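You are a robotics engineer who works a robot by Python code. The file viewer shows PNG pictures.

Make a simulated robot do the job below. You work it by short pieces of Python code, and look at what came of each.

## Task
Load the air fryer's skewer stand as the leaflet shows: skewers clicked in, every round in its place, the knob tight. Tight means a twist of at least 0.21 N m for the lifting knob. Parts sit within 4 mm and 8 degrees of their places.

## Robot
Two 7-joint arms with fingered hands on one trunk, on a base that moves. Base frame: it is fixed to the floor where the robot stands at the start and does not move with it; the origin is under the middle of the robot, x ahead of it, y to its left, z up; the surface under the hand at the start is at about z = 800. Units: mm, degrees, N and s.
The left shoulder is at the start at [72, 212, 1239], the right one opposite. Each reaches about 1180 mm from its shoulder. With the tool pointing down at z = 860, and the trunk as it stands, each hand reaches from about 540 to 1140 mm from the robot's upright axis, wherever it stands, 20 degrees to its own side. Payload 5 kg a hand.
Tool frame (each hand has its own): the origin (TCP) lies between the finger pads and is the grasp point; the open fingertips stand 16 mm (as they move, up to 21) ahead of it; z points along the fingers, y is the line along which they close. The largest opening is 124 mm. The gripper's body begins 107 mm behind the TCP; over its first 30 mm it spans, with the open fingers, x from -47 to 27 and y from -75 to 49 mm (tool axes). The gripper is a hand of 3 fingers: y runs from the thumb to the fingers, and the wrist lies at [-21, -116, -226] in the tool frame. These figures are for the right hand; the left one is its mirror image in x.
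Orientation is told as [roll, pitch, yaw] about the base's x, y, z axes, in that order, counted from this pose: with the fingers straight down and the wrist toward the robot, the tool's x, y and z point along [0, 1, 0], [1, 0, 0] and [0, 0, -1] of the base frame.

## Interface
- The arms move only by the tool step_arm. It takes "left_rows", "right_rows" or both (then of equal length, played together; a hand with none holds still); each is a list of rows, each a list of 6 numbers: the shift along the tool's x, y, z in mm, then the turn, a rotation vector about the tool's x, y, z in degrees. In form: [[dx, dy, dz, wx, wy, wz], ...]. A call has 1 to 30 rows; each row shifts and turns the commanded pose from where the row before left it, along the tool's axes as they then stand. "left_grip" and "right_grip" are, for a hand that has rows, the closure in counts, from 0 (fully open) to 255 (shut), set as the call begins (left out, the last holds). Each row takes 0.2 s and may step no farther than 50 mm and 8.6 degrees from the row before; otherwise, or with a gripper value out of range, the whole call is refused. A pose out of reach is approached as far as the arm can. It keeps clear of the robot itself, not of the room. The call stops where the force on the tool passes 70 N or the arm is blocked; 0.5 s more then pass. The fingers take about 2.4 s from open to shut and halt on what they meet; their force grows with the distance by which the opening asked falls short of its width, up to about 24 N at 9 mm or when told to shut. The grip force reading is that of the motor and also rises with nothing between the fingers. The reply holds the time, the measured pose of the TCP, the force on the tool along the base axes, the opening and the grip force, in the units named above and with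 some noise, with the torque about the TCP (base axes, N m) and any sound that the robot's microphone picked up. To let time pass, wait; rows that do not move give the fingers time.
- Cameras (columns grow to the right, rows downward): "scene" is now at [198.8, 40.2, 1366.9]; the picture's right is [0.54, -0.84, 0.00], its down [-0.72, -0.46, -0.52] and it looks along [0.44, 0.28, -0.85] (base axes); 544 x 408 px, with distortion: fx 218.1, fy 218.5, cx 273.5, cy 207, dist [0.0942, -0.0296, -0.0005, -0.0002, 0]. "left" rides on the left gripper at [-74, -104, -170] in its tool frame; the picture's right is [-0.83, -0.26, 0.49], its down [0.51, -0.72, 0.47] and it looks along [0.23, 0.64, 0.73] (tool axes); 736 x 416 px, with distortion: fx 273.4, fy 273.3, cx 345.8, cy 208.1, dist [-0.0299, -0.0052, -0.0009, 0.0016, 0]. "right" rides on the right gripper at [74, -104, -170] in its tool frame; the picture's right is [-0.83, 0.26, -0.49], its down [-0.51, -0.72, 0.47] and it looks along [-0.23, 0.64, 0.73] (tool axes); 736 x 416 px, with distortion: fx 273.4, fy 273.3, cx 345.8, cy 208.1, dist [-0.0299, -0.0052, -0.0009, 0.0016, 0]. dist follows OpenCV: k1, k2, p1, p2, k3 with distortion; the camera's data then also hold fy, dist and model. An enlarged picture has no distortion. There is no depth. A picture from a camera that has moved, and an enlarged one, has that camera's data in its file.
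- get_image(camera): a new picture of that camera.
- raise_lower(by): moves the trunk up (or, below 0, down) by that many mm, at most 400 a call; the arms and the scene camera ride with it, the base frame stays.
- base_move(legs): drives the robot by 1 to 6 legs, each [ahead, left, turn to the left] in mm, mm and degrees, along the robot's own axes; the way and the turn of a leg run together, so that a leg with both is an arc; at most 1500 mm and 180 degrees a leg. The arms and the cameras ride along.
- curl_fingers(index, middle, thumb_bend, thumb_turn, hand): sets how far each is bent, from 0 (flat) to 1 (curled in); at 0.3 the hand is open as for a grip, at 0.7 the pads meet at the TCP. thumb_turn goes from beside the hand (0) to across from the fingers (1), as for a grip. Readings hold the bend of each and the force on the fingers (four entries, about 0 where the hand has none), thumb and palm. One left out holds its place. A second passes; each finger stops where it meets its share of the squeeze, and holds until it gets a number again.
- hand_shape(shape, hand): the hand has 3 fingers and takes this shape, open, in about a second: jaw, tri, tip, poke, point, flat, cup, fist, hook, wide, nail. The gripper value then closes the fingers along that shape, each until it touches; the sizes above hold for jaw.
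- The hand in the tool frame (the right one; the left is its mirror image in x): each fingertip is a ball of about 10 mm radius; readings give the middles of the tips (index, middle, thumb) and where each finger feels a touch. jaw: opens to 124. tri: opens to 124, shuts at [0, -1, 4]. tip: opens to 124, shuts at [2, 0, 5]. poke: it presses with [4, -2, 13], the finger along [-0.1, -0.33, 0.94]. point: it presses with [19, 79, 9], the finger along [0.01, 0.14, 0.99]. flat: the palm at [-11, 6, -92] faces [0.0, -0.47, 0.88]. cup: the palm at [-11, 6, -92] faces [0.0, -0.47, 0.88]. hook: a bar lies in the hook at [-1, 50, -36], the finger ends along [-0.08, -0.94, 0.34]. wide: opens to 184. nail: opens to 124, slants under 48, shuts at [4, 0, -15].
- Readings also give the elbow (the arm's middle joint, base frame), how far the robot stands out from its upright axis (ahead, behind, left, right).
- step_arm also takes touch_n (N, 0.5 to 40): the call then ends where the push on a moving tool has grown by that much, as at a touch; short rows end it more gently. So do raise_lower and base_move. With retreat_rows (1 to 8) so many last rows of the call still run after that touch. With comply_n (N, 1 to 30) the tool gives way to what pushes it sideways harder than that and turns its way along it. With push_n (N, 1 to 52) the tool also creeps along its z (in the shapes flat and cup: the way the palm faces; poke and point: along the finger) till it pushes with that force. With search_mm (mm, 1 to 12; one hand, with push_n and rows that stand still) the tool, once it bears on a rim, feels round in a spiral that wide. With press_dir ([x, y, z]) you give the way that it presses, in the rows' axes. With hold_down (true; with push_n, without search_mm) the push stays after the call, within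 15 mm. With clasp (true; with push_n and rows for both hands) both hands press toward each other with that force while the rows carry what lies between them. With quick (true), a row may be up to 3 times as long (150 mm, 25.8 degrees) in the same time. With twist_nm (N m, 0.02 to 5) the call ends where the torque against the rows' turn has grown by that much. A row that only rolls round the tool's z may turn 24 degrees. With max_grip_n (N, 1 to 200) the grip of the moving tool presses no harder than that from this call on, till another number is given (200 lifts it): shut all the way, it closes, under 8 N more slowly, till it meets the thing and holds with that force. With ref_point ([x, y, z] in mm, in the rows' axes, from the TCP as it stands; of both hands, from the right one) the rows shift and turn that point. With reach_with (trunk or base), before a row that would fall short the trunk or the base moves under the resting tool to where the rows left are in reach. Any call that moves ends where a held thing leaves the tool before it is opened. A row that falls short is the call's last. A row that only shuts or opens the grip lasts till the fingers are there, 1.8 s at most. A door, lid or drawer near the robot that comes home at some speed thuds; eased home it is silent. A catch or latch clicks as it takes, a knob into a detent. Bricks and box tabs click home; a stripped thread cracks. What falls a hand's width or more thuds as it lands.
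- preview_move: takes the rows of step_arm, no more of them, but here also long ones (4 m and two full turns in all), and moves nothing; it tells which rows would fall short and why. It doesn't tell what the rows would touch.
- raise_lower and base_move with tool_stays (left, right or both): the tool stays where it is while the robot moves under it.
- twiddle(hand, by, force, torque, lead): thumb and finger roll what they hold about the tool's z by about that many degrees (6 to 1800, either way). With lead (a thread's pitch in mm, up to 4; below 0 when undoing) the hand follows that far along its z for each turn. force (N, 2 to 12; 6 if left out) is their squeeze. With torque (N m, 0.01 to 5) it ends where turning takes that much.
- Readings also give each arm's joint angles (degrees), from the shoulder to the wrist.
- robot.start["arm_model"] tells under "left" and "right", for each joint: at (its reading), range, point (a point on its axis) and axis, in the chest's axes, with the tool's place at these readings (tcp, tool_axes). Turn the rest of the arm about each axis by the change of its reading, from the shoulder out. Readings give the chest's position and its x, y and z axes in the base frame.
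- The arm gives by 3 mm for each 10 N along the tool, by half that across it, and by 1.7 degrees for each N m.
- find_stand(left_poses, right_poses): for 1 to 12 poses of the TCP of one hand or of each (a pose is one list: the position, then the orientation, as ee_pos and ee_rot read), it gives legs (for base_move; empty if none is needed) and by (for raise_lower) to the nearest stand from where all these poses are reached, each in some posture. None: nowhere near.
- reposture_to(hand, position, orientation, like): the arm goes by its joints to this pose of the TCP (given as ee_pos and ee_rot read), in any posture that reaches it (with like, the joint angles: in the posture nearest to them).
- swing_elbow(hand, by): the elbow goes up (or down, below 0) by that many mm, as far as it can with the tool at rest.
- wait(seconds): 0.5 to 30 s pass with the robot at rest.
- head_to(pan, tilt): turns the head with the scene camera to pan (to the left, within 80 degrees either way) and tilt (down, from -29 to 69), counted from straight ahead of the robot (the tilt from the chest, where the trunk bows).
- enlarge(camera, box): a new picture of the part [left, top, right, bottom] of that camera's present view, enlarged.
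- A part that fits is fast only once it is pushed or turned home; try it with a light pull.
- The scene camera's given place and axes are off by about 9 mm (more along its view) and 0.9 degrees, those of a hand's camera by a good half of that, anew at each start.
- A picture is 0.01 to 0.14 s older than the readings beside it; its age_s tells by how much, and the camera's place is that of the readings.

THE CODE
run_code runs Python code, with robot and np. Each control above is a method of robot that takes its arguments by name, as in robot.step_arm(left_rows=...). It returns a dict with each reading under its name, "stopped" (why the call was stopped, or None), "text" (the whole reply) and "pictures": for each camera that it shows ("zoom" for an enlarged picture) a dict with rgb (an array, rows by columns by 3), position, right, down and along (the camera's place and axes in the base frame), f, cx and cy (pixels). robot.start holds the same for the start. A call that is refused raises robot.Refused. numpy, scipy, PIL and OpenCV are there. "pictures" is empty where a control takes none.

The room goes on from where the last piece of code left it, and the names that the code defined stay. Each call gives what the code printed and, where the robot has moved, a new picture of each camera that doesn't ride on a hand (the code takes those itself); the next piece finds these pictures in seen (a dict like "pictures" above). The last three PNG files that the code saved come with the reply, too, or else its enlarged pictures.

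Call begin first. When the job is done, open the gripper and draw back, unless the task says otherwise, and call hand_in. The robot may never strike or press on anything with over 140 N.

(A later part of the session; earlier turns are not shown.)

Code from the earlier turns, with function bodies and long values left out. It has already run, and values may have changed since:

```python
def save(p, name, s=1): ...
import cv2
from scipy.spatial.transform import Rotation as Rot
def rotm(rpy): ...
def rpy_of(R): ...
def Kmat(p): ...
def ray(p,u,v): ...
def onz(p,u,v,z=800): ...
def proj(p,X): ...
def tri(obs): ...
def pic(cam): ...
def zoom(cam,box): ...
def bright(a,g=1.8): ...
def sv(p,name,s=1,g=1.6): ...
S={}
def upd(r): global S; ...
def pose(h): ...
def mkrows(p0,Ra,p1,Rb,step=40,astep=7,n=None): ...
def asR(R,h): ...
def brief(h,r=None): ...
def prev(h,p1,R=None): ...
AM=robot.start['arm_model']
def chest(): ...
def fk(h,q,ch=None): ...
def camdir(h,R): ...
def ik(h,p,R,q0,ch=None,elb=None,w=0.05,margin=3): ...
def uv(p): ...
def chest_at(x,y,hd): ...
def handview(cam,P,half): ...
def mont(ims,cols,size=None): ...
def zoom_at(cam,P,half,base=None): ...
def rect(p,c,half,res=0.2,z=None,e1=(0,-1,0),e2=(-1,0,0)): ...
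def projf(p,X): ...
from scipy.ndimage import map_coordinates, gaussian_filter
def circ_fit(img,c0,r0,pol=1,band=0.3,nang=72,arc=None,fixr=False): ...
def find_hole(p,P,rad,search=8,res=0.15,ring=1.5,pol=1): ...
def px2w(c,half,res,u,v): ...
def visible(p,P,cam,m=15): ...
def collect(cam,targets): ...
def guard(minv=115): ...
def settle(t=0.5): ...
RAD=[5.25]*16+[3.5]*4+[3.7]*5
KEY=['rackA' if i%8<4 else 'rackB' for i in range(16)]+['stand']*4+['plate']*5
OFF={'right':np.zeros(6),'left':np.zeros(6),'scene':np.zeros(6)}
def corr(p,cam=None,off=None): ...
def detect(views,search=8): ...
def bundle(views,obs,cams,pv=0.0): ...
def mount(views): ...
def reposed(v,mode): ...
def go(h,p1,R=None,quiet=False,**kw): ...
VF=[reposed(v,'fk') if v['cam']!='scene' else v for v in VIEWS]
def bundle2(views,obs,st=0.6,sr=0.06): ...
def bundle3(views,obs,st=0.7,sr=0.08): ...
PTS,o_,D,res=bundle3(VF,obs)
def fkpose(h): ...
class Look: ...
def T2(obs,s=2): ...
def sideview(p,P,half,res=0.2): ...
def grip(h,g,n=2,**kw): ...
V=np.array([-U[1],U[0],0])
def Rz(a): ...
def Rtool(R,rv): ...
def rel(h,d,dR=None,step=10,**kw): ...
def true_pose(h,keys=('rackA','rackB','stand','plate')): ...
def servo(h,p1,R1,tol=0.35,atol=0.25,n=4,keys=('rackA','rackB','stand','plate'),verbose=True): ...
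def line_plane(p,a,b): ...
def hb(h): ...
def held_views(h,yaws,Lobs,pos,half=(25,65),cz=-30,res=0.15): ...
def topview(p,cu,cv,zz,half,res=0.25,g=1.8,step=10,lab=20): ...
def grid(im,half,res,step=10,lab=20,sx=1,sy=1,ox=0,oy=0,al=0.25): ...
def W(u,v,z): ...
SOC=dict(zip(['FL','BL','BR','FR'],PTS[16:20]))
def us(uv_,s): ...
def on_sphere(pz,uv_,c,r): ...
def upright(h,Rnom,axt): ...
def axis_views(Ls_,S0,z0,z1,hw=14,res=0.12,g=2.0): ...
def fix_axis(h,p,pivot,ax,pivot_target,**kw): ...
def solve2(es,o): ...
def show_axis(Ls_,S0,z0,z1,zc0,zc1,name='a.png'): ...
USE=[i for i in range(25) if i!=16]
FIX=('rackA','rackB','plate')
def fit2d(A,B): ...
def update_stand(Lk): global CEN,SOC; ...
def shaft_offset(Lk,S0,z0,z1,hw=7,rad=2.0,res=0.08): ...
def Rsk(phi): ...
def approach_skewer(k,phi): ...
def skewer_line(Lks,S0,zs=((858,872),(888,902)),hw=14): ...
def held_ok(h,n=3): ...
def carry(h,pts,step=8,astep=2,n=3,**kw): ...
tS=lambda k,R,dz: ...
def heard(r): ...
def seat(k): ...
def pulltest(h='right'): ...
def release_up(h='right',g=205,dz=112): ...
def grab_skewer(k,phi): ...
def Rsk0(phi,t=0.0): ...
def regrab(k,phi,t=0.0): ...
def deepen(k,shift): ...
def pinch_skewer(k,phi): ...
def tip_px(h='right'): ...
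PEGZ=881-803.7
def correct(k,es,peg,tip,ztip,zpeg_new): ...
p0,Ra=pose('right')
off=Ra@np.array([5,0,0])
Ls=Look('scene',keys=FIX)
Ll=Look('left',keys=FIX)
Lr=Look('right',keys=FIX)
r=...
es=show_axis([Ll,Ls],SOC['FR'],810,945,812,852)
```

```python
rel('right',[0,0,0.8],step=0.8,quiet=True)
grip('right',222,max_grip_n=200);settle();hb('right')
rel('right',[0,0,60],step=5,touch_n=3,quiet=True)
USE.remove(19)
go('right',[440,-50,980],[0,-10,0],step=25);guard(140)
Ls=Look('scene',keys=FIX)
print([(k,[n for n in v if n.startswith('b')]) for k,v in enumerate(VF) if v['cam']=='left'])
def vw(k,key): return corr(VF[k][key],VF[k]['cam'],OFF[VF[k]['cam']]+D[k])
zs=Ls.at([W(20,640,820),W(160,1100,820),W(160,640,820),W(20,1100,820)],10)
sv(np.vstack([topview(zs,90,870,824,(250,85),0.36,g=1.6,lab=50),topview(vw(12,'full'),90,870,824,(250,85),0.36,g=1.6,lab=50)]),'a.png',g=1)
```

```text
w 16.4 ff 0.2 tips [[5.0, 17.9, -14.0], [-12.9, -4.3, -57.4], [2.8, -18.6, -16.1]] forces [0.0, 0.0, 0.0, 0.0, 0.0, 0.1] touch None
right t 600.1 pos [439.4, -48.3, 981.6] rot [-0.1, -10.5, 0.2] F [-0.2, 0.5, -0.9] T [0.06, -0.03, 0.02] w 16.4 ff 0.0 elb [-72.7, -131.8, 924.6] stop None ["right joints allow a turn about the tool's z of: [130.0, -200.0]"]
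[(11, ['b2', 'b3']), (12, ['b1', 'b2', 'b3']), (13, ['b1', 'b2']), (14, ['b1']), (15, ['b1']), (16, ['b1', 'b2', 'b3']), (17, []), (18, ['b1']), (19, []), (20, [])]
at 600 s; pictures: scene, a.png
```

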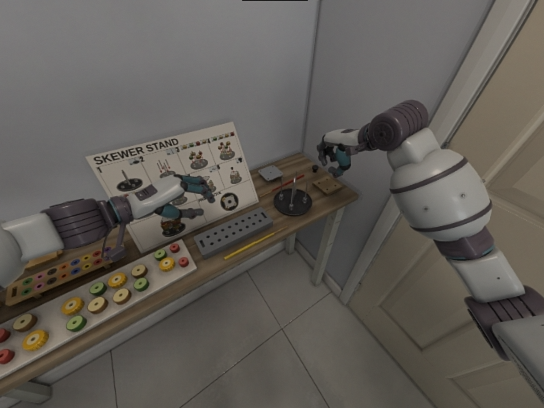

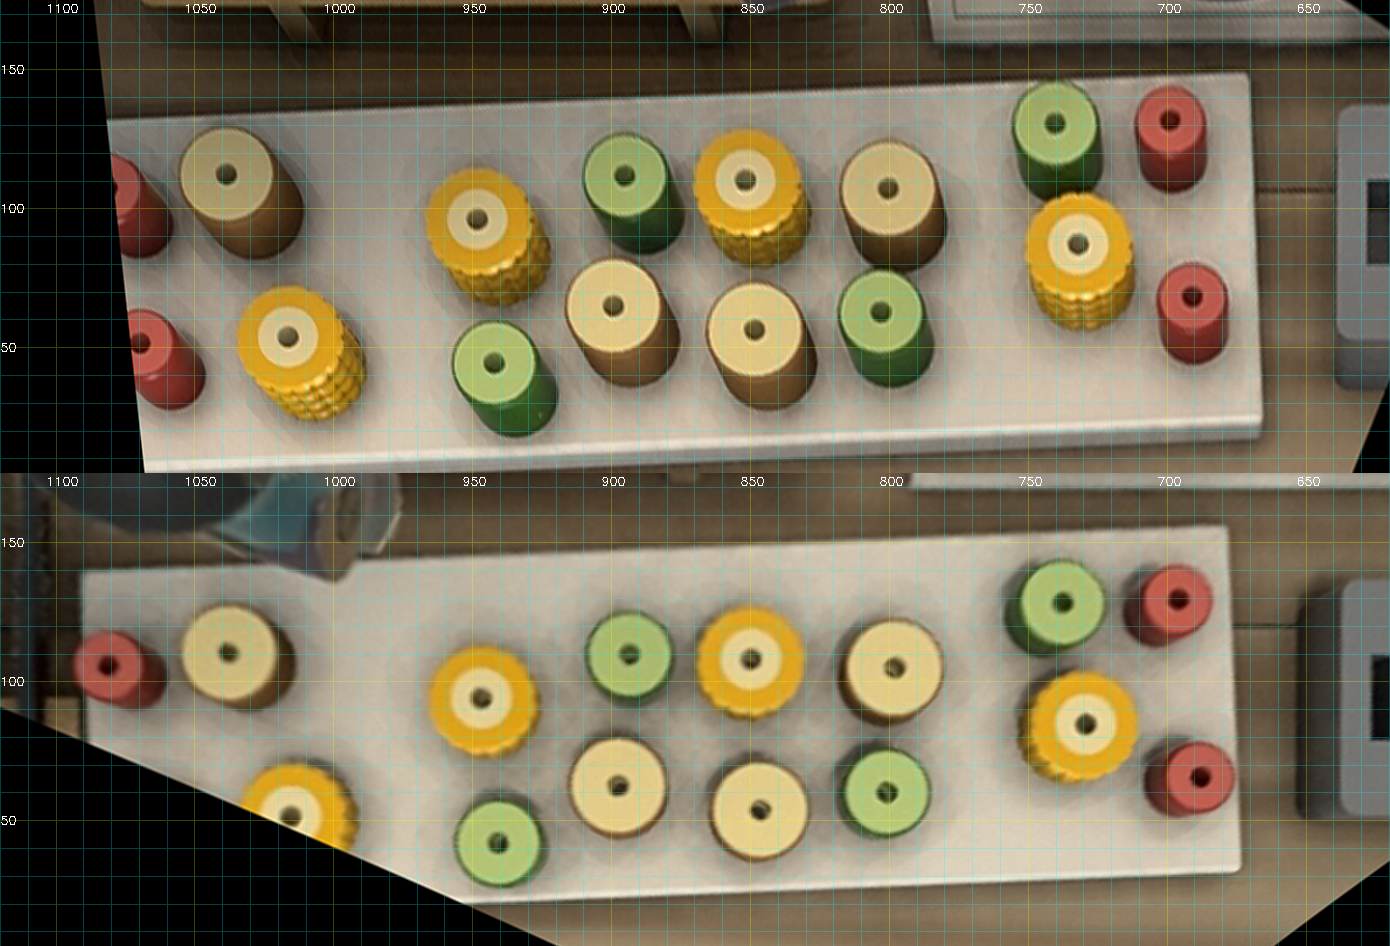

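```python
RD0={'r1':(66,688),'r2':(129,697),'r3':(106,1081),'r4':(49,1071),
     'g1':(128,739),'g2':(60,802),'g3':(110,895),'g4':(42,942),
     'b1':(105,799),'b2':(54,848),'b3':(62,899),'b4':(110,1040),
     'c1':(85,730),'c2':(108,851),'c3':(94,948),'c4':(51,1017)}
upd(robot.head_to(pan=25,tilt=50));Ls=Look('scene',keys=('rackA','rackB'),verbose=True)
RND={}
for n,(u_,v_) in RD0.items():
    P=W(u_,v_,826);ob=[]
    cands=[Ls.at(P,25)]+[vw(k,key) for k in (11,12,13,14,15) for key in ('b1','b2','b3') if key in VF[k]]
    for z in cands:
        u,v=projf(z,P[None])[0];H,Wd=z['rgb'].shape[:2]
        if not(25<u<Wd-25 and 25<v<H-25): continue
        try: X,r,q,w=find_hole(z,P,3.75,4)
        except Exception: continue
        if q>0.8 and abs(r-3.75)<0.6: ob.append((z,*projf(z,X[None])[0],r))
    if len(ob)>=2:
        X,e=tri([o[:3] for o in ob]);RND[n]=X;print(n,uv(X),X[2].round(1),len(ob),np.round(max(e),2),np.mean([o[3] for o in ob]).round(2))
    else: print(n,len(ob), [uv(onz(o[0],o[1],o[2],826)) for o in ob])
z=Ls.at(W(90,715,820),60);sv(z,'a.png',2,1.6)
```

```text
scene landmarks 16 rms 0.03 d [ 0.05  0.02  0.01  0.3  -0.93  0.58]
r1 [ 64.49 690.54  30.09] 828.6 5 0.09 3.86
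r2 [127.4  698.46  30.16] 828.7 5 0.08 3.84
r3 [ 103.39 1077.4    31.18] 829.7 3 0.64 3.84
r4 [  47.58 1065.62   31.39] 829.9 2 0.52 3.87
g1 [126.36 739.45  30.09] 828.6 4 0.13 3.86
g2 [ 58.83 801.52  31.32] 829.8 7 1.06 3.85
g3 [107.26 892.66  31.69] 830.2 4 0.65 3.85
g4 [ 40.3  939.04  31.78] 830.3 2 0.62 3.84
b1 [103.1  799.11  30.29] 828.8 5 0.16 3.85
b2 [ 52.38 846.41  31.69] 830.2 4 0.77 3.85
b3 [ 60.92 896.71  31.58] 830.1 4 0.71 3.85
b4 [ 107.92 1034.74   31.42] 829.9 3 0.66 3.84
c1 [ 83.19 731.27  30.12] 828.6 5 0.11 3.86
c2 [105.74 849.66  31.47] 830.0 6 0.77 3.85
c3 [ 91.83 945.1   31.79] 830.3 6 0.82 3.84
c4 1 [array([  52.34, 1015.28,   27.5 ])]
at 601 s; pictures: scene, a.png
```

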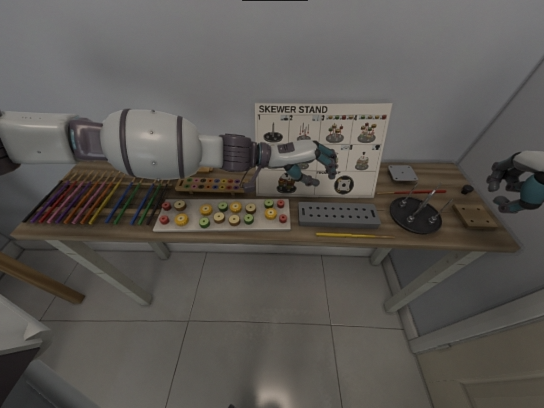

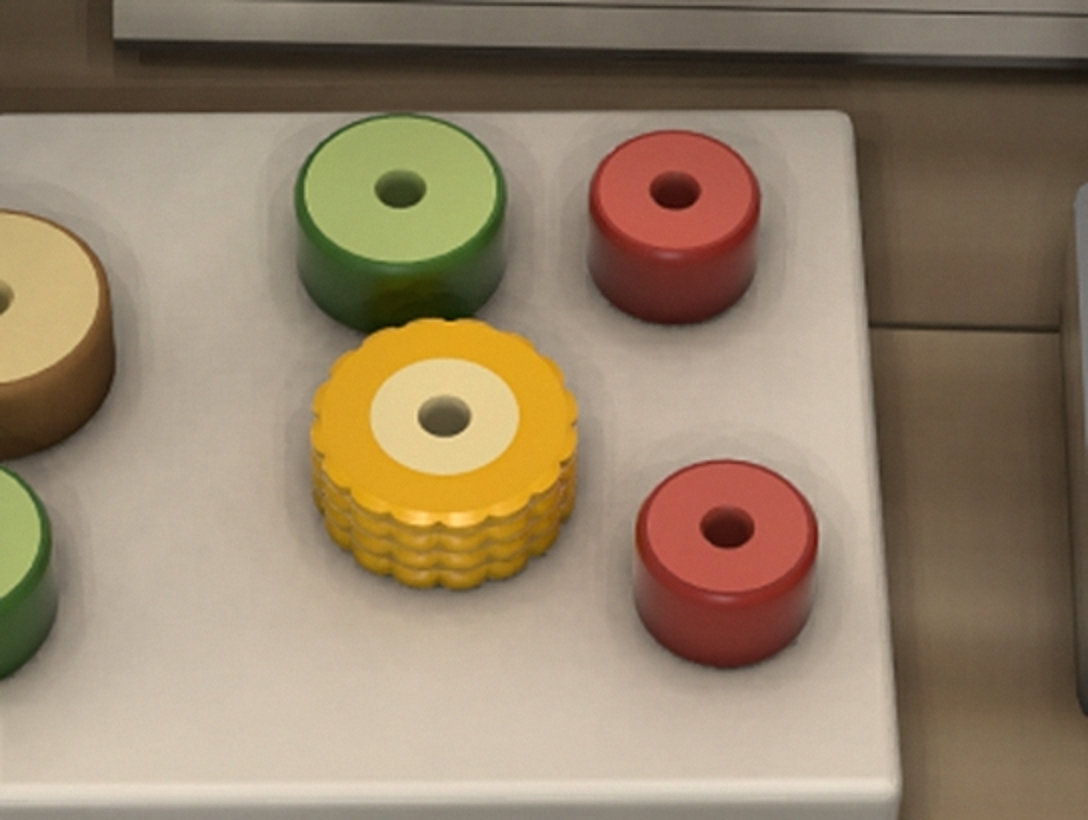

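```python
ZT=828.6;DIA={'r':26,'g':31,'b':35,'c':38}
for n,(u_,v_) in RD0.items():
    P=W(u_-1,v_-1,ZT);z=Ls.at(P,28);X,r,q,w=find_hole(z,P,3.85,5);RND[n]=X
    im=rect(z,X,25,0.15).astype(np.float32);c,rr,qq,ww=circ_fit(gaussian_filter(im,(1,1,0)),(25/.15,25/.15),DIA[n[0]]/2/.15,0,band=0.12,arc=(170,370))
    print(n,uv(X).round(1),round(q,2),'dia',round(2*rr*.15,1))
z=Ls.at(W(90,715,820),60)
for n,px in (('r1',(727,667)),('c1',(445,589))):
    d=ray(z,*us(px,2));o=z['position'];c=RND[n];dd=np.linalg.norm((c-o)[:2]);t=(dd-DIA[n[0]]/2+1)/np.linalg.norm(d[:2]);print(n,'bottom z',(o+d*t)[2])
```

```text
r1 [ 64.4 690.6  30.1] 1.0 dia 25.8
r2 [127.4 698.5  30.1] 0.92 dia 25.6
r3 [ 104.  1078.7   30.1] 0.83 dia 24.7
r4 [  48.2 1066.9   30.1] 0.9 dia 26.0
g1 [126.4 739.6  30.1] 0.97 dia 28.8
g2 [ 59.1 801.9  30.1] 1.0 dia 28.8
g3 [107.9 893.4  30.1] 0.89 dia 28.8
g4 [ 41.  940.1  30.1] 0.94 dia 28.8
b1 [103.2 799.2  30.1] 0.96 dia 32.7
b2 [ 52.8 847.   30.1] 1.0 dia 32.7
b3 [ 61.3 897.5  30.1] 0.94 dia 32.7
b4 [ 108.6 1035.9   30.1] 0.83 dia 32.7
c1 [ 83.2 731.3  30.1] 1.0 dia 38.3
c2 [106.3 850.3  30.1] 1.0 dia 38.5
c3 [ 92.4 946.2  30.1] 0.86 dia 38.4
c4 [  50.4 1013.9   30.1] 0.82 dia 38.4
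r1 bottom z 811.6312146696355
c1 bottom z 811.1439688715978
at 601 s; pictures: 1356_zoom.png, 1357_zoom.png, 1358_zoom.png
```

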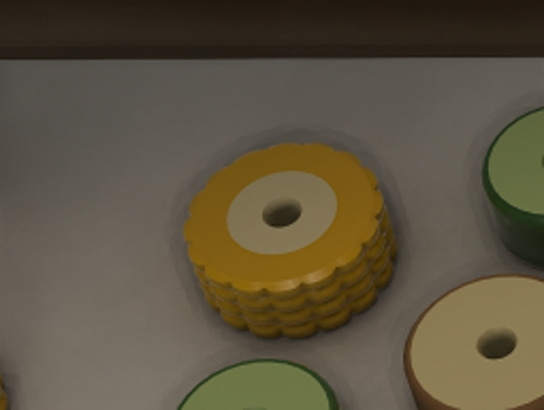

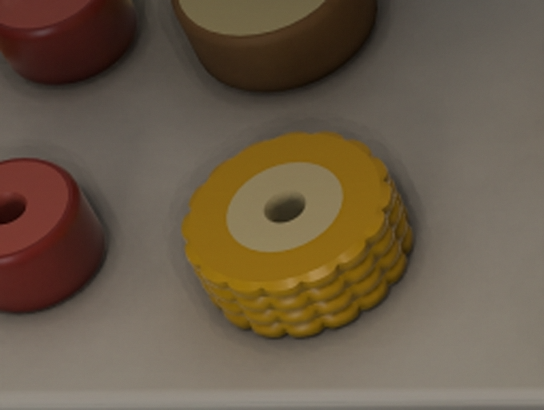

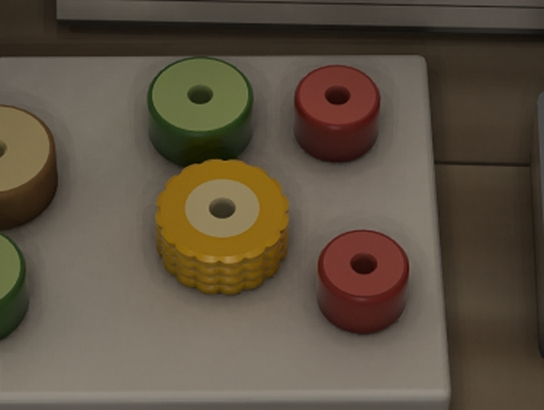

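```python
DIA={'r':26,'g':31,'b':35,'c':38.5}
def hand_spheres(ty,mirror=True):
    d=ty-24.5;sp=[]
    def seg(a,b,n=4):
        for t in np.linspace(0,1,n): sp.append(np.array(a)*(1-t)+np.array(b)*t)
    seg((12,ty,5,9.5),(13,35.5+.8*d,-8,11));seg((13,35.5+.8*d,-8,11),(14,45+.5*d,-39,12));seg((14,45+.5*d,-39,12),(14,40,-100,13),6)
    seg((-12,ty,5,9.5),(-15,42+.8*d,-7,11.5));seg((-15,42+.8*d,-7,11.5),(-17,57+.5*d,-39,12));seg((-17,57+.5*d,-39,12),(-20,42,-100,16),6)
    seg((0,-ty,3.3,10.5),(0,-38-.8*d,-18,13));seg((0,-38-.8*d,-18,13),(6,-47-.4*d,-60,15),5);seg((6,-47-.4*d,-60,15),(11,-38,-95,19))
    sp=np.array(sp)
    if mirror: sp[:,0]*=-1
    return sp
def d_cyl(P,c,R,ztop):
    a=np.linalg.norm(P[:,:2]-c[:2],axis=1)-R;b=P[:,2]-ztop
    return np.where((a>0)&(b>0),np.hypot(a,b),np.maximum(a,b))
def d_box(Q,lo,hi):
    d=np.maximum(np.array(lo)-Q,Q-np.array(hi));return np.linalg.norm(np.maximum(d,0),axis=1)+np.minimum(d.max(1),0)
def geom(kind,gap=2.5):
    R=DIA[kind]/2;yf=np.sqrt((R+9.5+gap)**2-144);yt=R+10.5+gap
    return (yf+yt)/2,(yt-yf)/2   # half distance of the tips, y of the round's centre in the tool
def clear_pick(n,phi,left):
    ty,yc=geom(n[0]);R=rotm([0,0,8.25+phi]);sp=hand_spheres(ty)
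    P=np.r_[RND[n][:2],829]+(sp[:,:3]-[0,yc,0])@R.T;out={}
    for m in left:
        if m!=n: out[m]=(d_cyl(P,RND[m],DIA[m[0]]/2,ZT)-sp[:,3]).min()
    Q=uv(P)
    dl=np.maximum(((178+Q[:,2]*0.40)-Q[:,0])*0.93,Q[:,1]-792);out['leaf']=(dl-sp[:,3]).min()
    out['holder']=(d_box(Q,(158,815,0),(260,1075,45))-sp[:,3]).min()
    out['sticks']=(d_box(Q,(10,1100,0),(280,1500,30))-sp[:,3]).min()
    out['rack']=(d_box(Q,(50,384,0),(135,642,27.1))-sp[:,3]).min()
    k=min(out,key=out.get);return out[k],k
for n in RND: print(n,' '.join('%d:%d'%(ph,clear_pick(n,ph,RND)[0]) for ph in range(-90,91,15)))
z=Ls.at([W(20,780,820),W(280,1180,820),W(280,780,820),W(20,1180,820)],10);sv(z,'a.png',2,1.6)
```

```text
r1 -90:-6 -75:0 -60:6 -45:8 -30:3 -15:0 0:0 15:-7 30:-10 45:-10 60:-10 75:-10 90:-10
r2 -90:-10 -75:-9 -60:-4 -45:-3 -30:-4 -15:0 0:5 15:5 30:-1 45:-8 60:-10 75:-10 90:-7
r3 -90:-13 -75:-13 -60:-11 -45:-10 -30:-5 -15:-1 0:-2 15:-8 30:-10 45:-12 60:-13 75:-12 90:-10
r4 -90:-6 -75:-5 -60:-5 -45:-3 -30:1 -15:-3 0:-3 15:0 30:-5 45:-7 60:-7 75:-7 90:-7
g1 -90:-7 -75:-10 -60:-10 -45:-6 -30:0 -15:-7 0:-12 15:-13 30:-10 45:-4 60:-1 75:-7 90:-10
g2 -90:-10 -75:-10 -60:-6 -45:-10 -30:-10 -15:-10 0:-8 15:-10 30:-10 45:-6 60:-10 75:-10 90:-10
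g3 -90:-10 -75:-12 -60:-12 -45:-9 -30:-7 -15:-8 0:-9 15:-6 30:0 45:0 60:-7 75:-13 90:-13
g4 -90:-10 -75:-10 -60:-6 -45:-10 -30:-9 -15:-10 0:-7 15:-6 30:-8 45:-6 60:0 75:2 90:-4
b1 -90:-8 -75:-6 -60:0 -45:1 -30:-4 -15:-10 0:-12 15:-7 30:-1 45:-7 60:-10 75:-10 90:-6
b2 -90:-10 -75:-9 -60:-10 -45:-9 -30:-8 -15:-10 0:-7 15:-6 30:-8 45:-8 60:-10 75:-7 90:-10
b3 -90:-6 -75:-8 -60:-9 -45:-8 -30:-10 -15:-10 0:-7 15:-10 30:-8 45:-7 60:-4 75:-7 90:-10
b4 -90:-10 -75:-9 -60:-4 -45:-6 -30:-8 -15:-8 0:-8 15:-4 30:-2 45:-1 60:-10 75:-10 90:-9
c1 -90:-10 -75:-6 -60:-7 -45:-6 -30:-9 -15:-12 0:-10 15:-10 30:-12 45:-10 60:-10 75:-9 90:-3
c2 -90:-13 -75:-10 -60:-8 -45:-5 -30:-8 -15:-8 0:-7 15:-6 30:-1 45:-9 60:-12 75:-11 90:-10
c3 -90:-7 -75:-5 -60:-5 -45:-5 -30:0 -15:-3 0:-7 15:-6 30:-2 45:-3 60:-5 75:-2 90:-3
c4 -90:-5 -75:-3 -60:3 -45:10 -30:6 -15:-2 0:-6 15:-3 30:0 45:-2 60:-6 75:-7 90:-4
at 601 s; pictures: a.png
```

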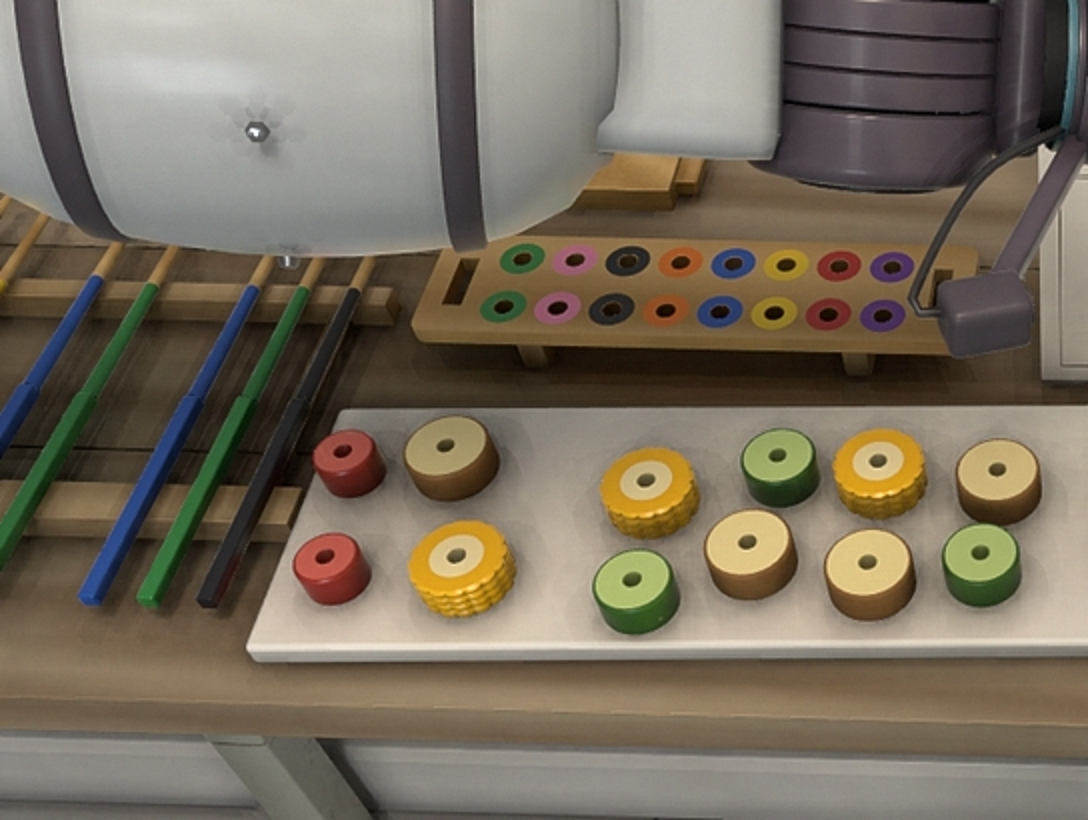

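```python
a11=vw(11,'full');a12=vw(12,'full')
for nm,zz_ in (('a.png',815),('b.png',840)):
    sv(np.vstack([topview(z,150,980,zz_,(200,110),0.45,g=1.7,lab=50),topview(a11,150,980,zz_,(200,110),0.45,g=1.7,lab=50)]),nm,g=1)
# leaflet's right edge
zl_=Ll.at([W(178,369,800),W(280,369,1050)],30)
f=Ls.full
for px in ((391,103),(375,197)):
    d=ray(f,*px);t=(369-uv(f['position'])[1])/(d@V);print(uv(f['position']+d*t))
```

```text
[338.9  369.   263.52]
[172.62 369.    19.13]
at 601 s; pictures: a.png, b.png
```

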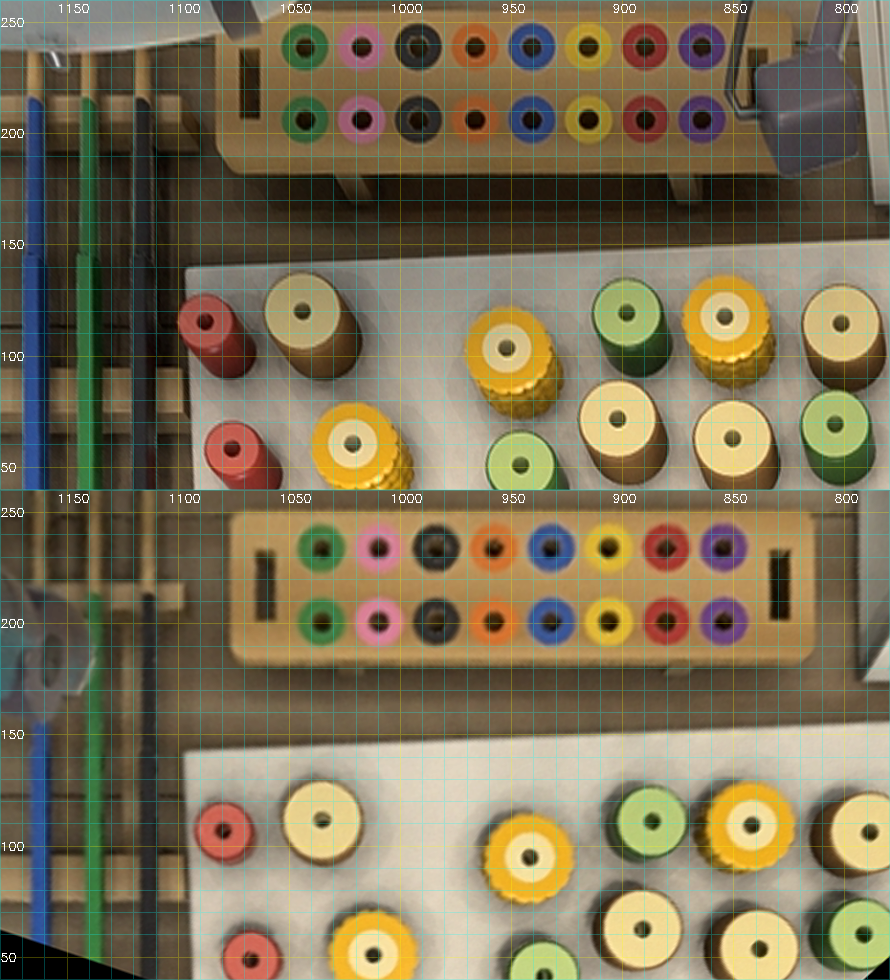

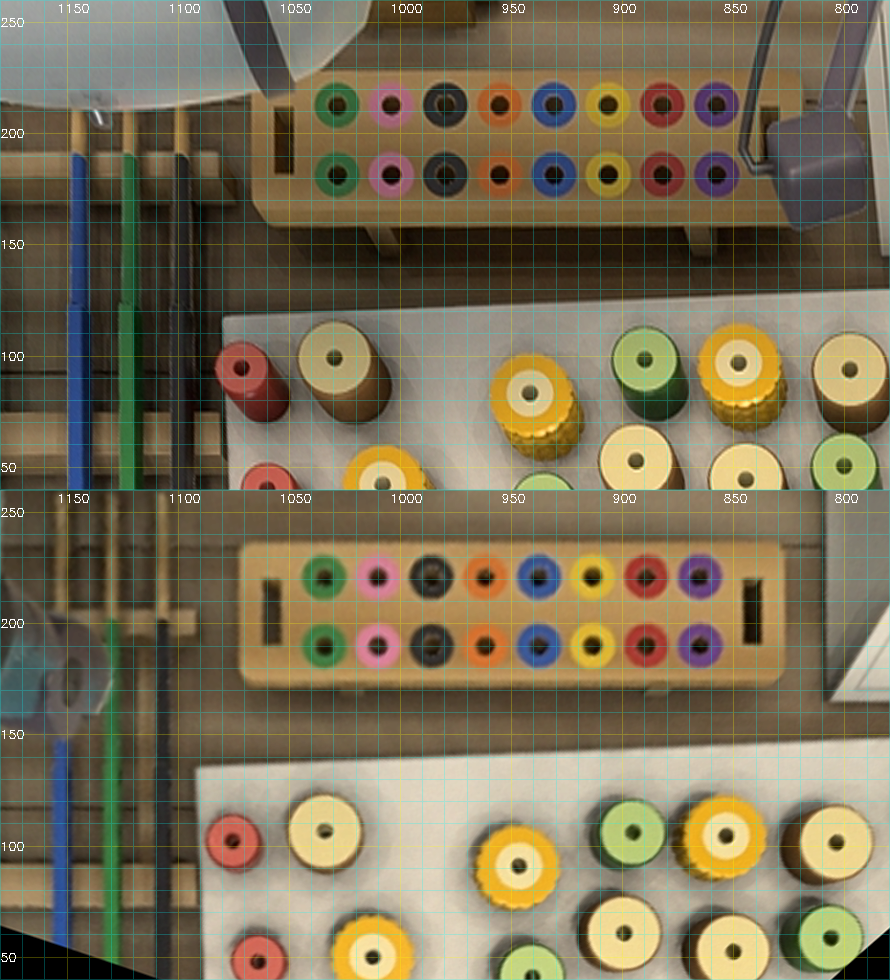

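```python
def clear_parts(n,phi,gap=2.0):
    ty,yc=geom(n[0],gap);R=rotm([0,0,8.25+phi]);sp=hand_spheres(ty)
    P=np.r_[RND[n][:2],829]+(sp[:,:3]-[0,yc,0])@R.T;out={}
    for m in RND:
        if m!=n: out[m]=(d_cyl(P,RND[m],DIA[m[0]]/2,ZT)-sp[:,3]).min()
    Q=uv(P)
    dl=np.maximum(((172+Q[:,2]*0.55)-Q[:,0])*0.876,Q[:,1]-792);out['leaf']=(dl-sp[:,3]).min()
    out['holder']=(d_box(Q,(178,818,0),(246,1077,30))-sp[:,3]).min()
    out['sticks']=(d_box(Q,(10,1105,0),(280,1500,25))-sp[:,3]).min()
    out['rack']=(d_box(Q,(50,384,0),(135,642,27.1))-sp[:,3]).min()
    return out
PH_=list(range(-80,56,3))
TAB={(n,ph):clear_parts(n,ph) for n in RND for ph in PH_}
STAT=('leaf','holder','sticks','rack')
def best_phi(n,left,pref=-15,cap=9):
    b=None
    for ph in PH_:
        t=TAB[n,ph];c=min([t[m] for m in left if m!=n]+[t[s] for s in STAT]);sc=min(c,cap)-0.012*abs(ph-pref)
        if b is None or sc>b[0]: b=(sc,ph,c)
    return b
import functools
beam=[((),99,0)]
for stp in range(16):
    nb={}
    for seq,mn,sm in beam:
        done=[s[0] for s in seq];left=[m for m in RND if m not in done];lay=[d[0] for d in done[4*(stp//4):]]
        for n in left:
            if n[0] in lay: continue
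            sc,ph,c=best_phi(n,left);key=frozenset(done+[n]);cand=(seq+((n,ph,round(c,1)),),min(mn,sc),sm+sc)
            if key not in nb or (cand[1]*5+cand[2])>(nb[key][1]*5+nb[key][2]): nb[key]=cand
    beam=sorted(nb.values(),key=lambda c:-(c[1]*5+c[2]))[:150]
PLAN=[(n,ph,float(c)) for n,ph,c in beam[0][0]];print(PLAN)
```

```text
[('b4', -14, 9.1), ('c4', -14, 17.6), ('r2', 4, 7.4), ('g1', -47, 6.9), ('c1', -14, 26.2), ('r1', -14, 19.3), ('b1', -50, 5.3), ('g2', -14, 14.3), ('b2', -59, 5.4), ('c2', -14, 11.3), ('r3', -17, 8.5), ('g3', 43, 6.4), ('r4', -14, 20.9), ('b3', -14, 10.3), ('c3', -38, 10.0), ('g4', -14, 76.0)]
at 601 s; pictures: none, as the robot has not moved
```

```python
LAY=[dict(g='FL',b='BL',c='FR',r='BR'),dict(b='FL',r='BL',g='FR',c='BR'),dict(c='FL',g='BL',r='FR',b='BR'),dict(r='FL',c='BL',b='FR',g='BR')]
PHS={'FL':37,'BR':33,'BL':-43,'FR':-43}
def fk_fast(h,q,ch):
    m=AM[h];cp,cR=ch;R=np.eye(3);t=np.zeros(3);pts=[];axs=[]
    for i in range(7):
        a=np.array(m['axis'][i]);a=a/np.linalg.norm(a);p=np.array(m['point'][i])
        pts.append(cp+cR@(R@p+t));axs.append(cR@R@a)
        th_=np.radians(q[i]-m['at'][i]);K=np.array([[0,-a[2],a[1]],[a[2],0,-a[0]],[-a[1],a[0],0]]);Ri=np.eye(3)+np.sin(th_)*K+(1-np.cos(th_))*K@K
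        t=t+R@(p-Ri@p);R=R@Ri
    return cp+cR@(R@np.array(m['tcp'])+t),cR@R@np.array(m['tool_axes']).T,np.array(pts),np.array(axs)
def ik_fast(h,p,R,q0,ch,ez,n=40):
    q=np.array(q0,float)
    for it in range(n):
        pp,RR,pts,axs=fk_fast(h,q,ch)
        e=np.r_[p-pp,Rot.from_matrix(R@RR.T).as_rotvec()*300,(ez-pts[3][2])*0.3]
        J=np.vstack([np.cross(axs,pp-pts).T,axs.T*300,np.r_[np.cross(axs[:3],pts[3]-pts[:3])[:,2],[0]*4][None]*0.3])
        dq=np.degrees(np.linalg.solve(J.T@J+np.eye(7)*30,J.T@e));m_=np.abs(dq).max()
        q+=dq*min(1,20/max(m_,1e-9))
        if m_<0.02: break
    rg=np.array(AM[h]['range']);mg=np.minimum(q-rg[:,0],rg[:,1]-q)
    return q,np.linalg.norm(e[:6]),mg,pts
tasks=[(n,np.r_[RND[n][:2],z],rotm([0,0,8.25+ph])) for n,ph,c in PLAN if n in('b4','r2','g1','b2','g3','r4','r3','g4') for z in (829,890)]+[(k,np.r_[SOC[k][:2],z],rotm([0,0,8.25+PHS[k]])) for k in SOC for z in (850,955)]
for b in [(-228,424,-15),(-300,400,-10),(-300,380,0),(-330,330,-5),(-280,330,-10),(-350,400,-15),(-300,300,0),(-330,450,-20)]:
    ch=chest_at(*b);out=[]
    for n,p_,R_ in tasks:
        best=max(((min(r[2].min(),30) if r[1]<2 else -50,r[2].argmin()+1) for r in (ik_fast('left',p_,R_,[90,40,-70,110,40,-85,80],ch,ez) for ez in (1000,1120))))
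        out.append((round(best[0]),n,int(p_[2]),int(best[1])))
    print(b,sorted(out)[:5])
```

```text
(-228, 424, -15) [(-8, 'FL', 955, 6), (2, 'BR', 955, 6), (3, 'g4', 890, 4), (5, 'FL', 850, 6), (5, 'g3', 890, 6)]
(-300, 400, -10) [(-50, 'BR', 850, 2), (-50, 'BR', 955, 2), (-1, 'FL', 955, 6), (10, 'g3', 890, 6), (11, 'FL', 850, 6)]
(-300, 380, 0) [(-50, 'BR', 850, 2), (-50, 'BR', 955, 2), (2, 'FL', 955, 6), (3, 'FL', 850, 2), (12, 'g3', 890, 6)]
(-330, 330, -5) [(-7, 'BR', 955, 2), (-4, 'BR', 850, 2), (1, 'FL', 955, 6), (13, 'FL', 850, 6), (16, 'g3', 890, 6)]
(-280, 330, -10) [(-4, 'FL', 955, 6), (5, 'BR', 955, 6), (7, 'FL', 850, 6), (14, 'BR', 850, 2), (14, 'g3', 890, 6)]
(-350, 400, -15) [(-50, 'BR', 850, 2), (-50, 'BR', 955, 2), (2, 'FL', 955, 6), (12, 'g3', 890, 6), (13, 'FL', 850, 6)]
(-300, 300, 0) [(0, 'BR', 955, 2), (0, 'FL', 955, 6), (1, 'BR', 850, 2), (11, 'FL', 850, 6), (17, 'g3', 890, 6)]
(-330, 450, -20) [(-50, 'BR', 850, 2), (-50, 'BR', 955, 2), (0, 'FL', 955, 6), (8, 'g3', 890, 6), (12, 'FL', 850, 6)]
at 601 s; pictures: none, as the robot has not moved
```

```python
PHS={'FL':-128,'BR':-130,'BL':-45,'FR':-45}
tasks=[(n,np.r_[RND[n][:2],z],rotm([0,0,8.25+ph])) for n,ph,c in PLAN if n in('b4','r2','g1','b2','g3','r4','r3','g4') for z in (829,890)]+[(k,np.r_[SOC[k][:2],z],rotm([0,0,8.25+PHS[k]])) for k in SOC for z in (850,955)]
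for b in [(-228,424,-15),(-280,380,-15),(-280,340,-10),(-260,360,-15),(-300,350,-15),(-280,400,-20)]:
    ch=chest_at(*b);out=[]
    for n,p_,R_ in tasks:
        best=max(((min(r[2].min(),30) if r[1]<2 else -50,r[2].argmin()+1) for r in (ik_fast('left',p_,R_,[90,40,-70,110,60,-75,40],ch,ez) for ez in (1000,1120))))
        out.append((round(best[0]),n,int(p_[2]),int(best[1])))
    print(b,sorted(out)[:6])
ch=chest_at(-280,360,-15)
for k in SOC:
    q,e,mg,pts=ik_fast('left',np.r_[SOC[k][:2],850],rotm([0,0,8.25+PHS[k]]),[90,40,-70,110,60,-75,40],ch,1120);print(k,q.round(),uv(pts[3]).round(),uv(pts[5]).round())
```

```text
(-228, 424, -15) [(3, 'g4', 890, 4), (5, 'g3', 890, 6), (6, 'g4', 829, 4), (10, 'r4', 890, 4), (11, 'g3', 829, 6), (12, 'b2', 890, 4)]
(-280, 380, -15) [(-50, 'BR', 850, 2), (-50, 'BR', 955, 2), (10, 'g3', 890, 6), (11, 'g4', 890, 4), (14, 'g4', 829, 4), (17, 'g3', 829, 6)]
(-280, 340, -10) [(-50, 'BR', 850, 2), (-50, 'BR', 955, 2), (13, 'g3', 890, 6), (15, 'g4', 890, 4), (18, 'g4', 829, 4), (19, 'g3', 829, 6)]
(-260, 360, -15) [(10, 'g4', 890, 4), (11, 'g3', 890, 6), (13, 'g4', 829, 4), (17, 'g3', 829, 6), (19, 'b2', 890, 4), (19, 'r4', 890, 4)]
(-300, 350, -15) [(-50, 'BR', 850, 2), (-50, 'BR', 955, 6), (13, 'g3', 890, 6), (16, 'g4', 890, 4), (18, 'g4', 829, 4), (19, 'g3', 829, 6)]
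(-280, 400, -20) [(9, 'g3', 890, 6), (9, 'g4', 890, 4), (12, 'g4', 829, 4), (14, 'BR', 955, 2), (15, 'g3', 829, 6), (17, 'r4', 890, 4)]
FL [102.  16. -84.  63. 109. -67. -66.] [-19. 771. 322.] [163. 369. 277.]
BL [102.  22. -87.  82.  50. -58.  47.] [-11. 820. 322.] [ 73. 388. 277.]
BR [100.  -6. -55.  23.  87. -83. -85.] [-85. 608. 322.] [230. 301. 277.]
FR [102.  15. -89.  82.  47. -61.  55.] [-20. 762. 322.] [  8. 323. 277.]
at 601 s; pictures: none, as the robot has not moved
```

```python
upd(robot.head_to(pan=-5,tilt=47))
go('left',[440,400,1020],rotm([0,-15,-40]),step=25,astep=6);print(S['left_joint angles'])
ROBS=Rtool(rotm([0,0,12]),[-40,0,0])
go('right',W(-60,250,960),Rtool(rotm([0,0,10]),[-25,0,0]),step=20,astep=4);guard(200)
go('right',W(-110,260,900),ROBS,step=20,astep=4);guard(230);print(S['right_joint angles'],uv(S['right_elbow']))
r=upd(robot.base_move(legs=[[-7,-56,-2]]));print(S['robot x, y, heading']);brief('right');brief('left');print(uv(S['right_elbow']),uv(pose('right')[0]))
settle();Ls=Look('scene',keys=FIX,verbose=True);Lr=Look('right',keys=FIX,verbose=True);Ll=Look('left',keys=FIX,verbose=True)
sv(Lr.full,'a.png',1.4)
```

```text
left t 604.7 pos [440.0, 402.2, 1019.6] rot [-0.1, -15.0, -40.3] F [0.4, 0.6, -0.5] T [0.0, -0.01, 0.02] w 26.9 ff 0.1 elb [225.4, 953.6, 1278.7] stop None ["left joints allow a turn about the tool's z of: [30.0, -110.0]"]
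[128.1, 65.3, -108.1, 132.3, 43.0, -47.0, 62.9]
right t 606.3 pos [344.0, -1.9, 960.6] rot [-0.3, -24.9, 9.8] F [-0.1, 0.1, 0.7] T [-0.02, 0.0, 0.02] w 16.4 ff 0.1 elb [-222.7, -120.6, 884.6] stop None ["right joints allow a turn about the tool's z of: [130.0, -210.0]"]
right t 607.6 pos [291.0, -1.4, 900.2] rot [0.4, -39.8, 11.9] F [-0.7, 0.1, 0.2] T [-0.05, -0.03, -0.02] w 16.4 ff 0.0 elb [-354.5, -70.1, 871.0] stop None ["right joints allow a turn about the tool's z of: [140.0, -210.0]"]
[11.9, 38.2, 8.8, 129.1, 57.7, -34.7, -14.7] [-759.89  283.47   72.5 ]
[-254.0, 373.1, -17.2]
right t 609.2 pos [254.1, -71.3, 900.7] rot [0.5, -39.8, 9.9] F [0.3, 0.0, 0.3] T [0.0, -0.01, -0.01] w 16.4 ff 0.2 elb [-396.7, -122.7, 871.7] stop None 
left t 609.2 pos [415.7, 326.8, 1020.0] rot [-0.1, -15.0, -42.4] F [-0.4, 0.0, 0.0] T [0.0, -0.02, 0.03] w 26.9 ff 0.1 elb [220.8, 885.0, 1274.5] stop None 
[-809.2   237.47   73.2 ] [-157.76  194.95  102.2 ]
scene landmarks 21 rms 0.02 d [-0.02  0.02  0.   -0.25 -0.34  0.01]
right landmarks 16 rms 0.04 d [-0.04 -0.04 -0.   -1.87  0.54 -0.73]
left landmarks 21 rms 0.02 d [ 0.05 -0.03 -0.01  0.37  1.71 -0.04]
at 610 s; pictures: scene, a.png
```

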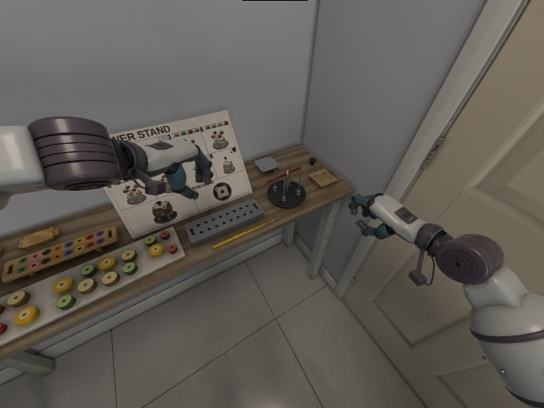

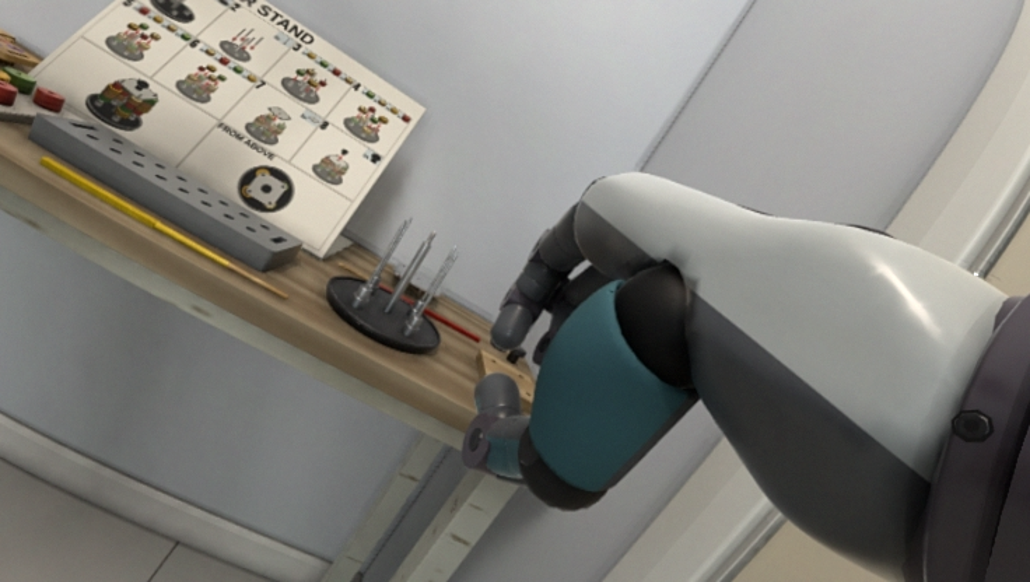

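```python
go('right',W(-150,270,900),ROBS,step=20,quiet=True);guard(200)
NAMES=list(RND);PTS=np.vstack([PTS[:25],[RND[n] for n in NAMES]]);RAD=RAD[:25]+[3.85]*16
KEY=KEY[:25]+['bd%d'%(0 if uv(RND[n])[1]<775 else 1 if uv(RND[n])[1]<870 else 2 if uv(RND[n])[1]<980 else 3) for n in NAMES]
USE=[i for i in range(41) if not 16<=i<20]
BK=('bd0','bd1','bd2','bd3','rackA')
def gopen(kind,gap=2.0):
    ty,yc=geom(kind,gap);return int(round(150+(35.2-ty)/0.24)),yc
def lj(): print('  joints',S['left_joint angles'],'elbow',uv(S['left_elbow']).round())
def hover(n,phi,z=895):
    g,yc=gopen(n[0]);R=rotm([0,0,8.25+phi]);t=lambda z:np.r_[RND[n][:2],z]-R@[0,yc,0]
    p0,Ra=pose('left')
    r=go('left',t(max(z,min(p0[2],930))),R,step=35,astep=7,grip=g,max_grip_n=200,quiet=True);assert 'out of reach' not in r['text'] and not r['stopped']
    if S['left_ee_pos'][2]>z+5: go('left',t(z),R,step=20,quiet=True)
    return t,R
r=upd(robot.swing_elbow(hand='left',by=-150));lj()
go('left',W(80,700,980),rotm([0,0,-10]),quiet=True);lj()
t,R=hover('b4',-14);lj();hb('left')
Ll=servo('left',t(870),R,n=2,tol=0.5,keys=BK);sv(Ll.full,'a.png',1.4)
```

```text
joints [84.5, 62.6, -57.0, 132.5, 46.9, -62.1, 44.7] elbow [ -65. 1144.  323.]
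  joints [82.1, 69.7, -55.8, 133.5, 48.3, -83.3, 66.3] elbow [ -98. 1187.  348.]
  joints [69.6, 109.0, -70.9, 122.9, 53.8, -31.1, 53.3] elbow [-309. 1317.  542.]
  w 35.1 ff 0.0 tips [[-11.7, 28.5, 4.8], [11.7, 28.4, 5.1], [0.1, -30.4, 4.0]] forces [0.0, 0.0, 0.0, 0.0, 0.1, 0.0] touch None
  servo err [  2.28  -1.3  -22.25] [-0.03 -0.04  0.04] n 15
  servo err [-1.79  0.19 -0.84] [-0.04 -0.01  0.03] n 14
  servo err [ 0.04 -0.56  0.1 ] [-0.03 -0.05  0.04] n 14
at 622 s; pictures: scene, a.png
```

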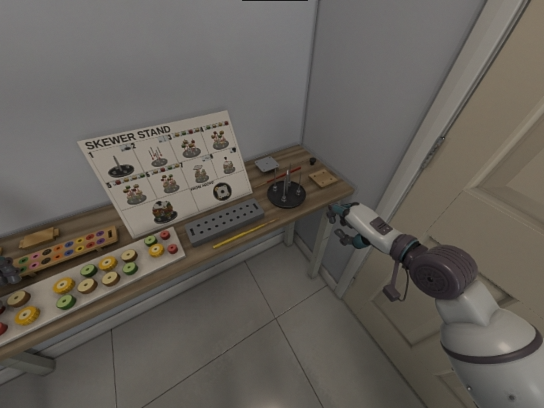

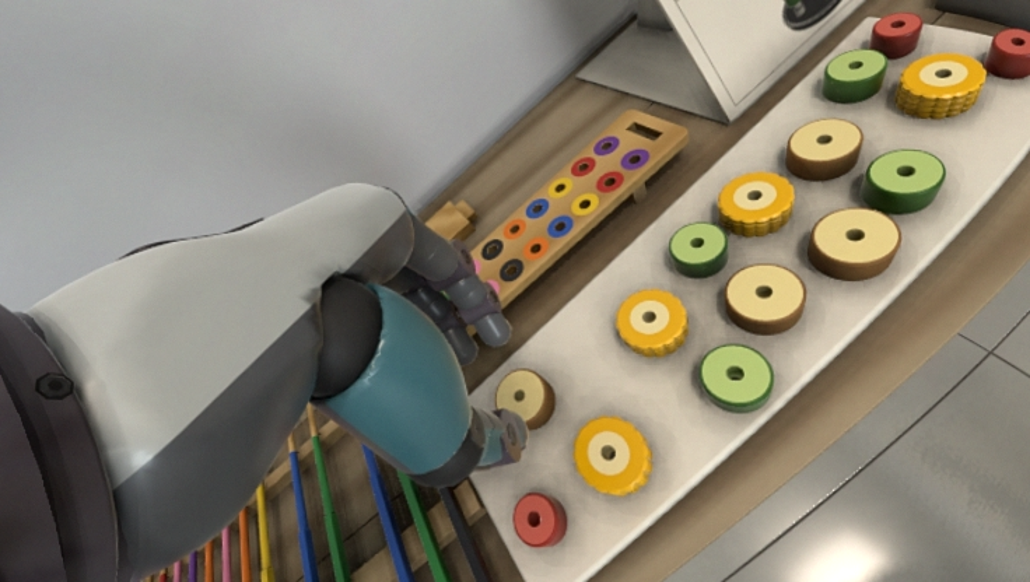

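```python
def hole_in_hand(zt=0.4,show=None):
    Lk=Look('left',refine=False);p,R=Lk.tool();c=p+R@[0,1.5,zt];z=Lk.at(c,28)
    half=26;res=0.15
    im=rect(z,c,half,res,e1=-R[:,0],e2=-R[:,1]).astype(np.float32);g=gaussian_filter(im.mean(2),1.0)
    n=int(3.85*1.5/res);yy,xx=np.mgrid[-n:n+1,-n:n+1];rr=np.hypot(xx,yy)*res
    T=np.where(rr<3.85,-1.,1.);M=(rr<=3.85*1.5).astype(np.float32);T=((T-T[M>0].mean())*M).astype(np.float32)
    cc=cv2.matchTemplate(g,T,cv2.TM_CCORR);m=int((half-5)/res)-n;sub=cc[m:-m,m:-m];y,x=np.unravel_index(sub.argmax(),sub.shape)
    cpx,r,q,w=circ_fit(g,(x+m+n,y+m+n),3.85/res,1,fixr=True)
    H=np.array([-(cpx[0]*res-half),1.5-(cpx[1]*res-half),zt])
    vis=bright(im,1.5);cv2.circle(vis,(int(cpx[0]),int(cpx[1])),int(3.85/res),(255,0,255),1)
    return H,q,vis
def pick(n,phi,t,R):
    r=rel('left',[0,0,-27],step=4,touch_n=4,quiet=True);assert not r['stopped']
    Lk=servo('left',t(841),R,n=3,tol=0.6,atol=0.45,keys=BK)
    p=Lk.tool()[0]
    r=rel('left',t(829.2)-p,step=1.2,touch_n=3,quiet=True);settle()
    p,R_,Lk=true_pose('left',BK);print('  at',p-t(829.2));hb('left')
    if p[2]>830.0 and not r['stopped']:
        r=rel('left',[0,0,829.1-p[2]],step=0.6,touch_n=3,quiet=True);settle();p,R_,Lk=true_pose('left',BK);print('  at',p-t(829.2))
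    assert p[2]<831
    grip('left',255,n=5,max_grip_n=6);settle();hb('left');assert held_ok('left')
    USE.remove(25+NAMES.index(n))
    rel('left',[0,0,9],step=2,quiet=True);rel('left',[0,0,50],step=8,quiet=True);settle();hb('left');assert held_ok('left')
    return hole_in_hand(p[2]-ZT)
H,q,vis=pick('b4',-14,t,R);print(H,q);sv(vis,'a.png',2,1)
```

```text
servo err [ 1.73 -0.01 -1.28] [-0.03 -0.01  0.03] n 13
  servo err [-0.4  -0.1  -0.41] [-0.03 -0.02  0.03] n 11
left t 628.2 pos [395.6, 798.1, 828.6] rot [0.0, 0.2, -5.8] F [-0.2, 0.2, 1.3] T [0.04, 0.0, 0.01] w 35.4 ff 0.0 elb [-29.7, 1019.6, 1301.2] stop stopped in row 11 (left hand): the force on the tool changed by as much as was asked; the commanded pose now lies on the row's line, as far along as the tool got ["left joints allow a turn about the tool's z of: [10.0, -130.0]", "stopped in row 11 (left hand): the force on the tool changed by as much as was asked; the commanded pose now lies on the row's line, as far along as the tool got"]
  at [ 0.14  0.11 -0.9 ]
  w 35.4 ff 0.1 tips [[-11.7, 28.5, 4.8], [11.7, 28.4, 5.1], [-0.2, -28.8, 3.3]] forces [0.0, 0.0, 0.0, 0.1, 1.4, 0.0] touch [None, None, [-5.6, -34.0, 16.0]]
  w 27.3 ff 4.0 tips [[-11.6, 24.8, 5.1], [12.8, 23.5, 5.3], [0.0, -24.5, 4.7]] forces [2.9, 2.3, 0.0, 0.1, 6.5, 0.0] touch [[-9.7, 18.4, 5.6], [6.8, 17.3, 5.5], [-2.1, -19.3, 8.2]]
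  w 27.3 ff 4.2 tips [[-11.6, 24.8, 5.1], [12.8, 23.5, 5.3], [0.0, -24.5, 4.7]] forces [2.7, 2.3, 0.1, 0.1, 4.5, 0.0] touch [[-9.1, 18.1, 4.4], [7.2, 17.5, 5.0], [-1.8, -14.8, 4.1]]
[-0.38  2.14 -0.3 ] 0.9861111111111112
at 635 s; pictures: scene, a.png
```

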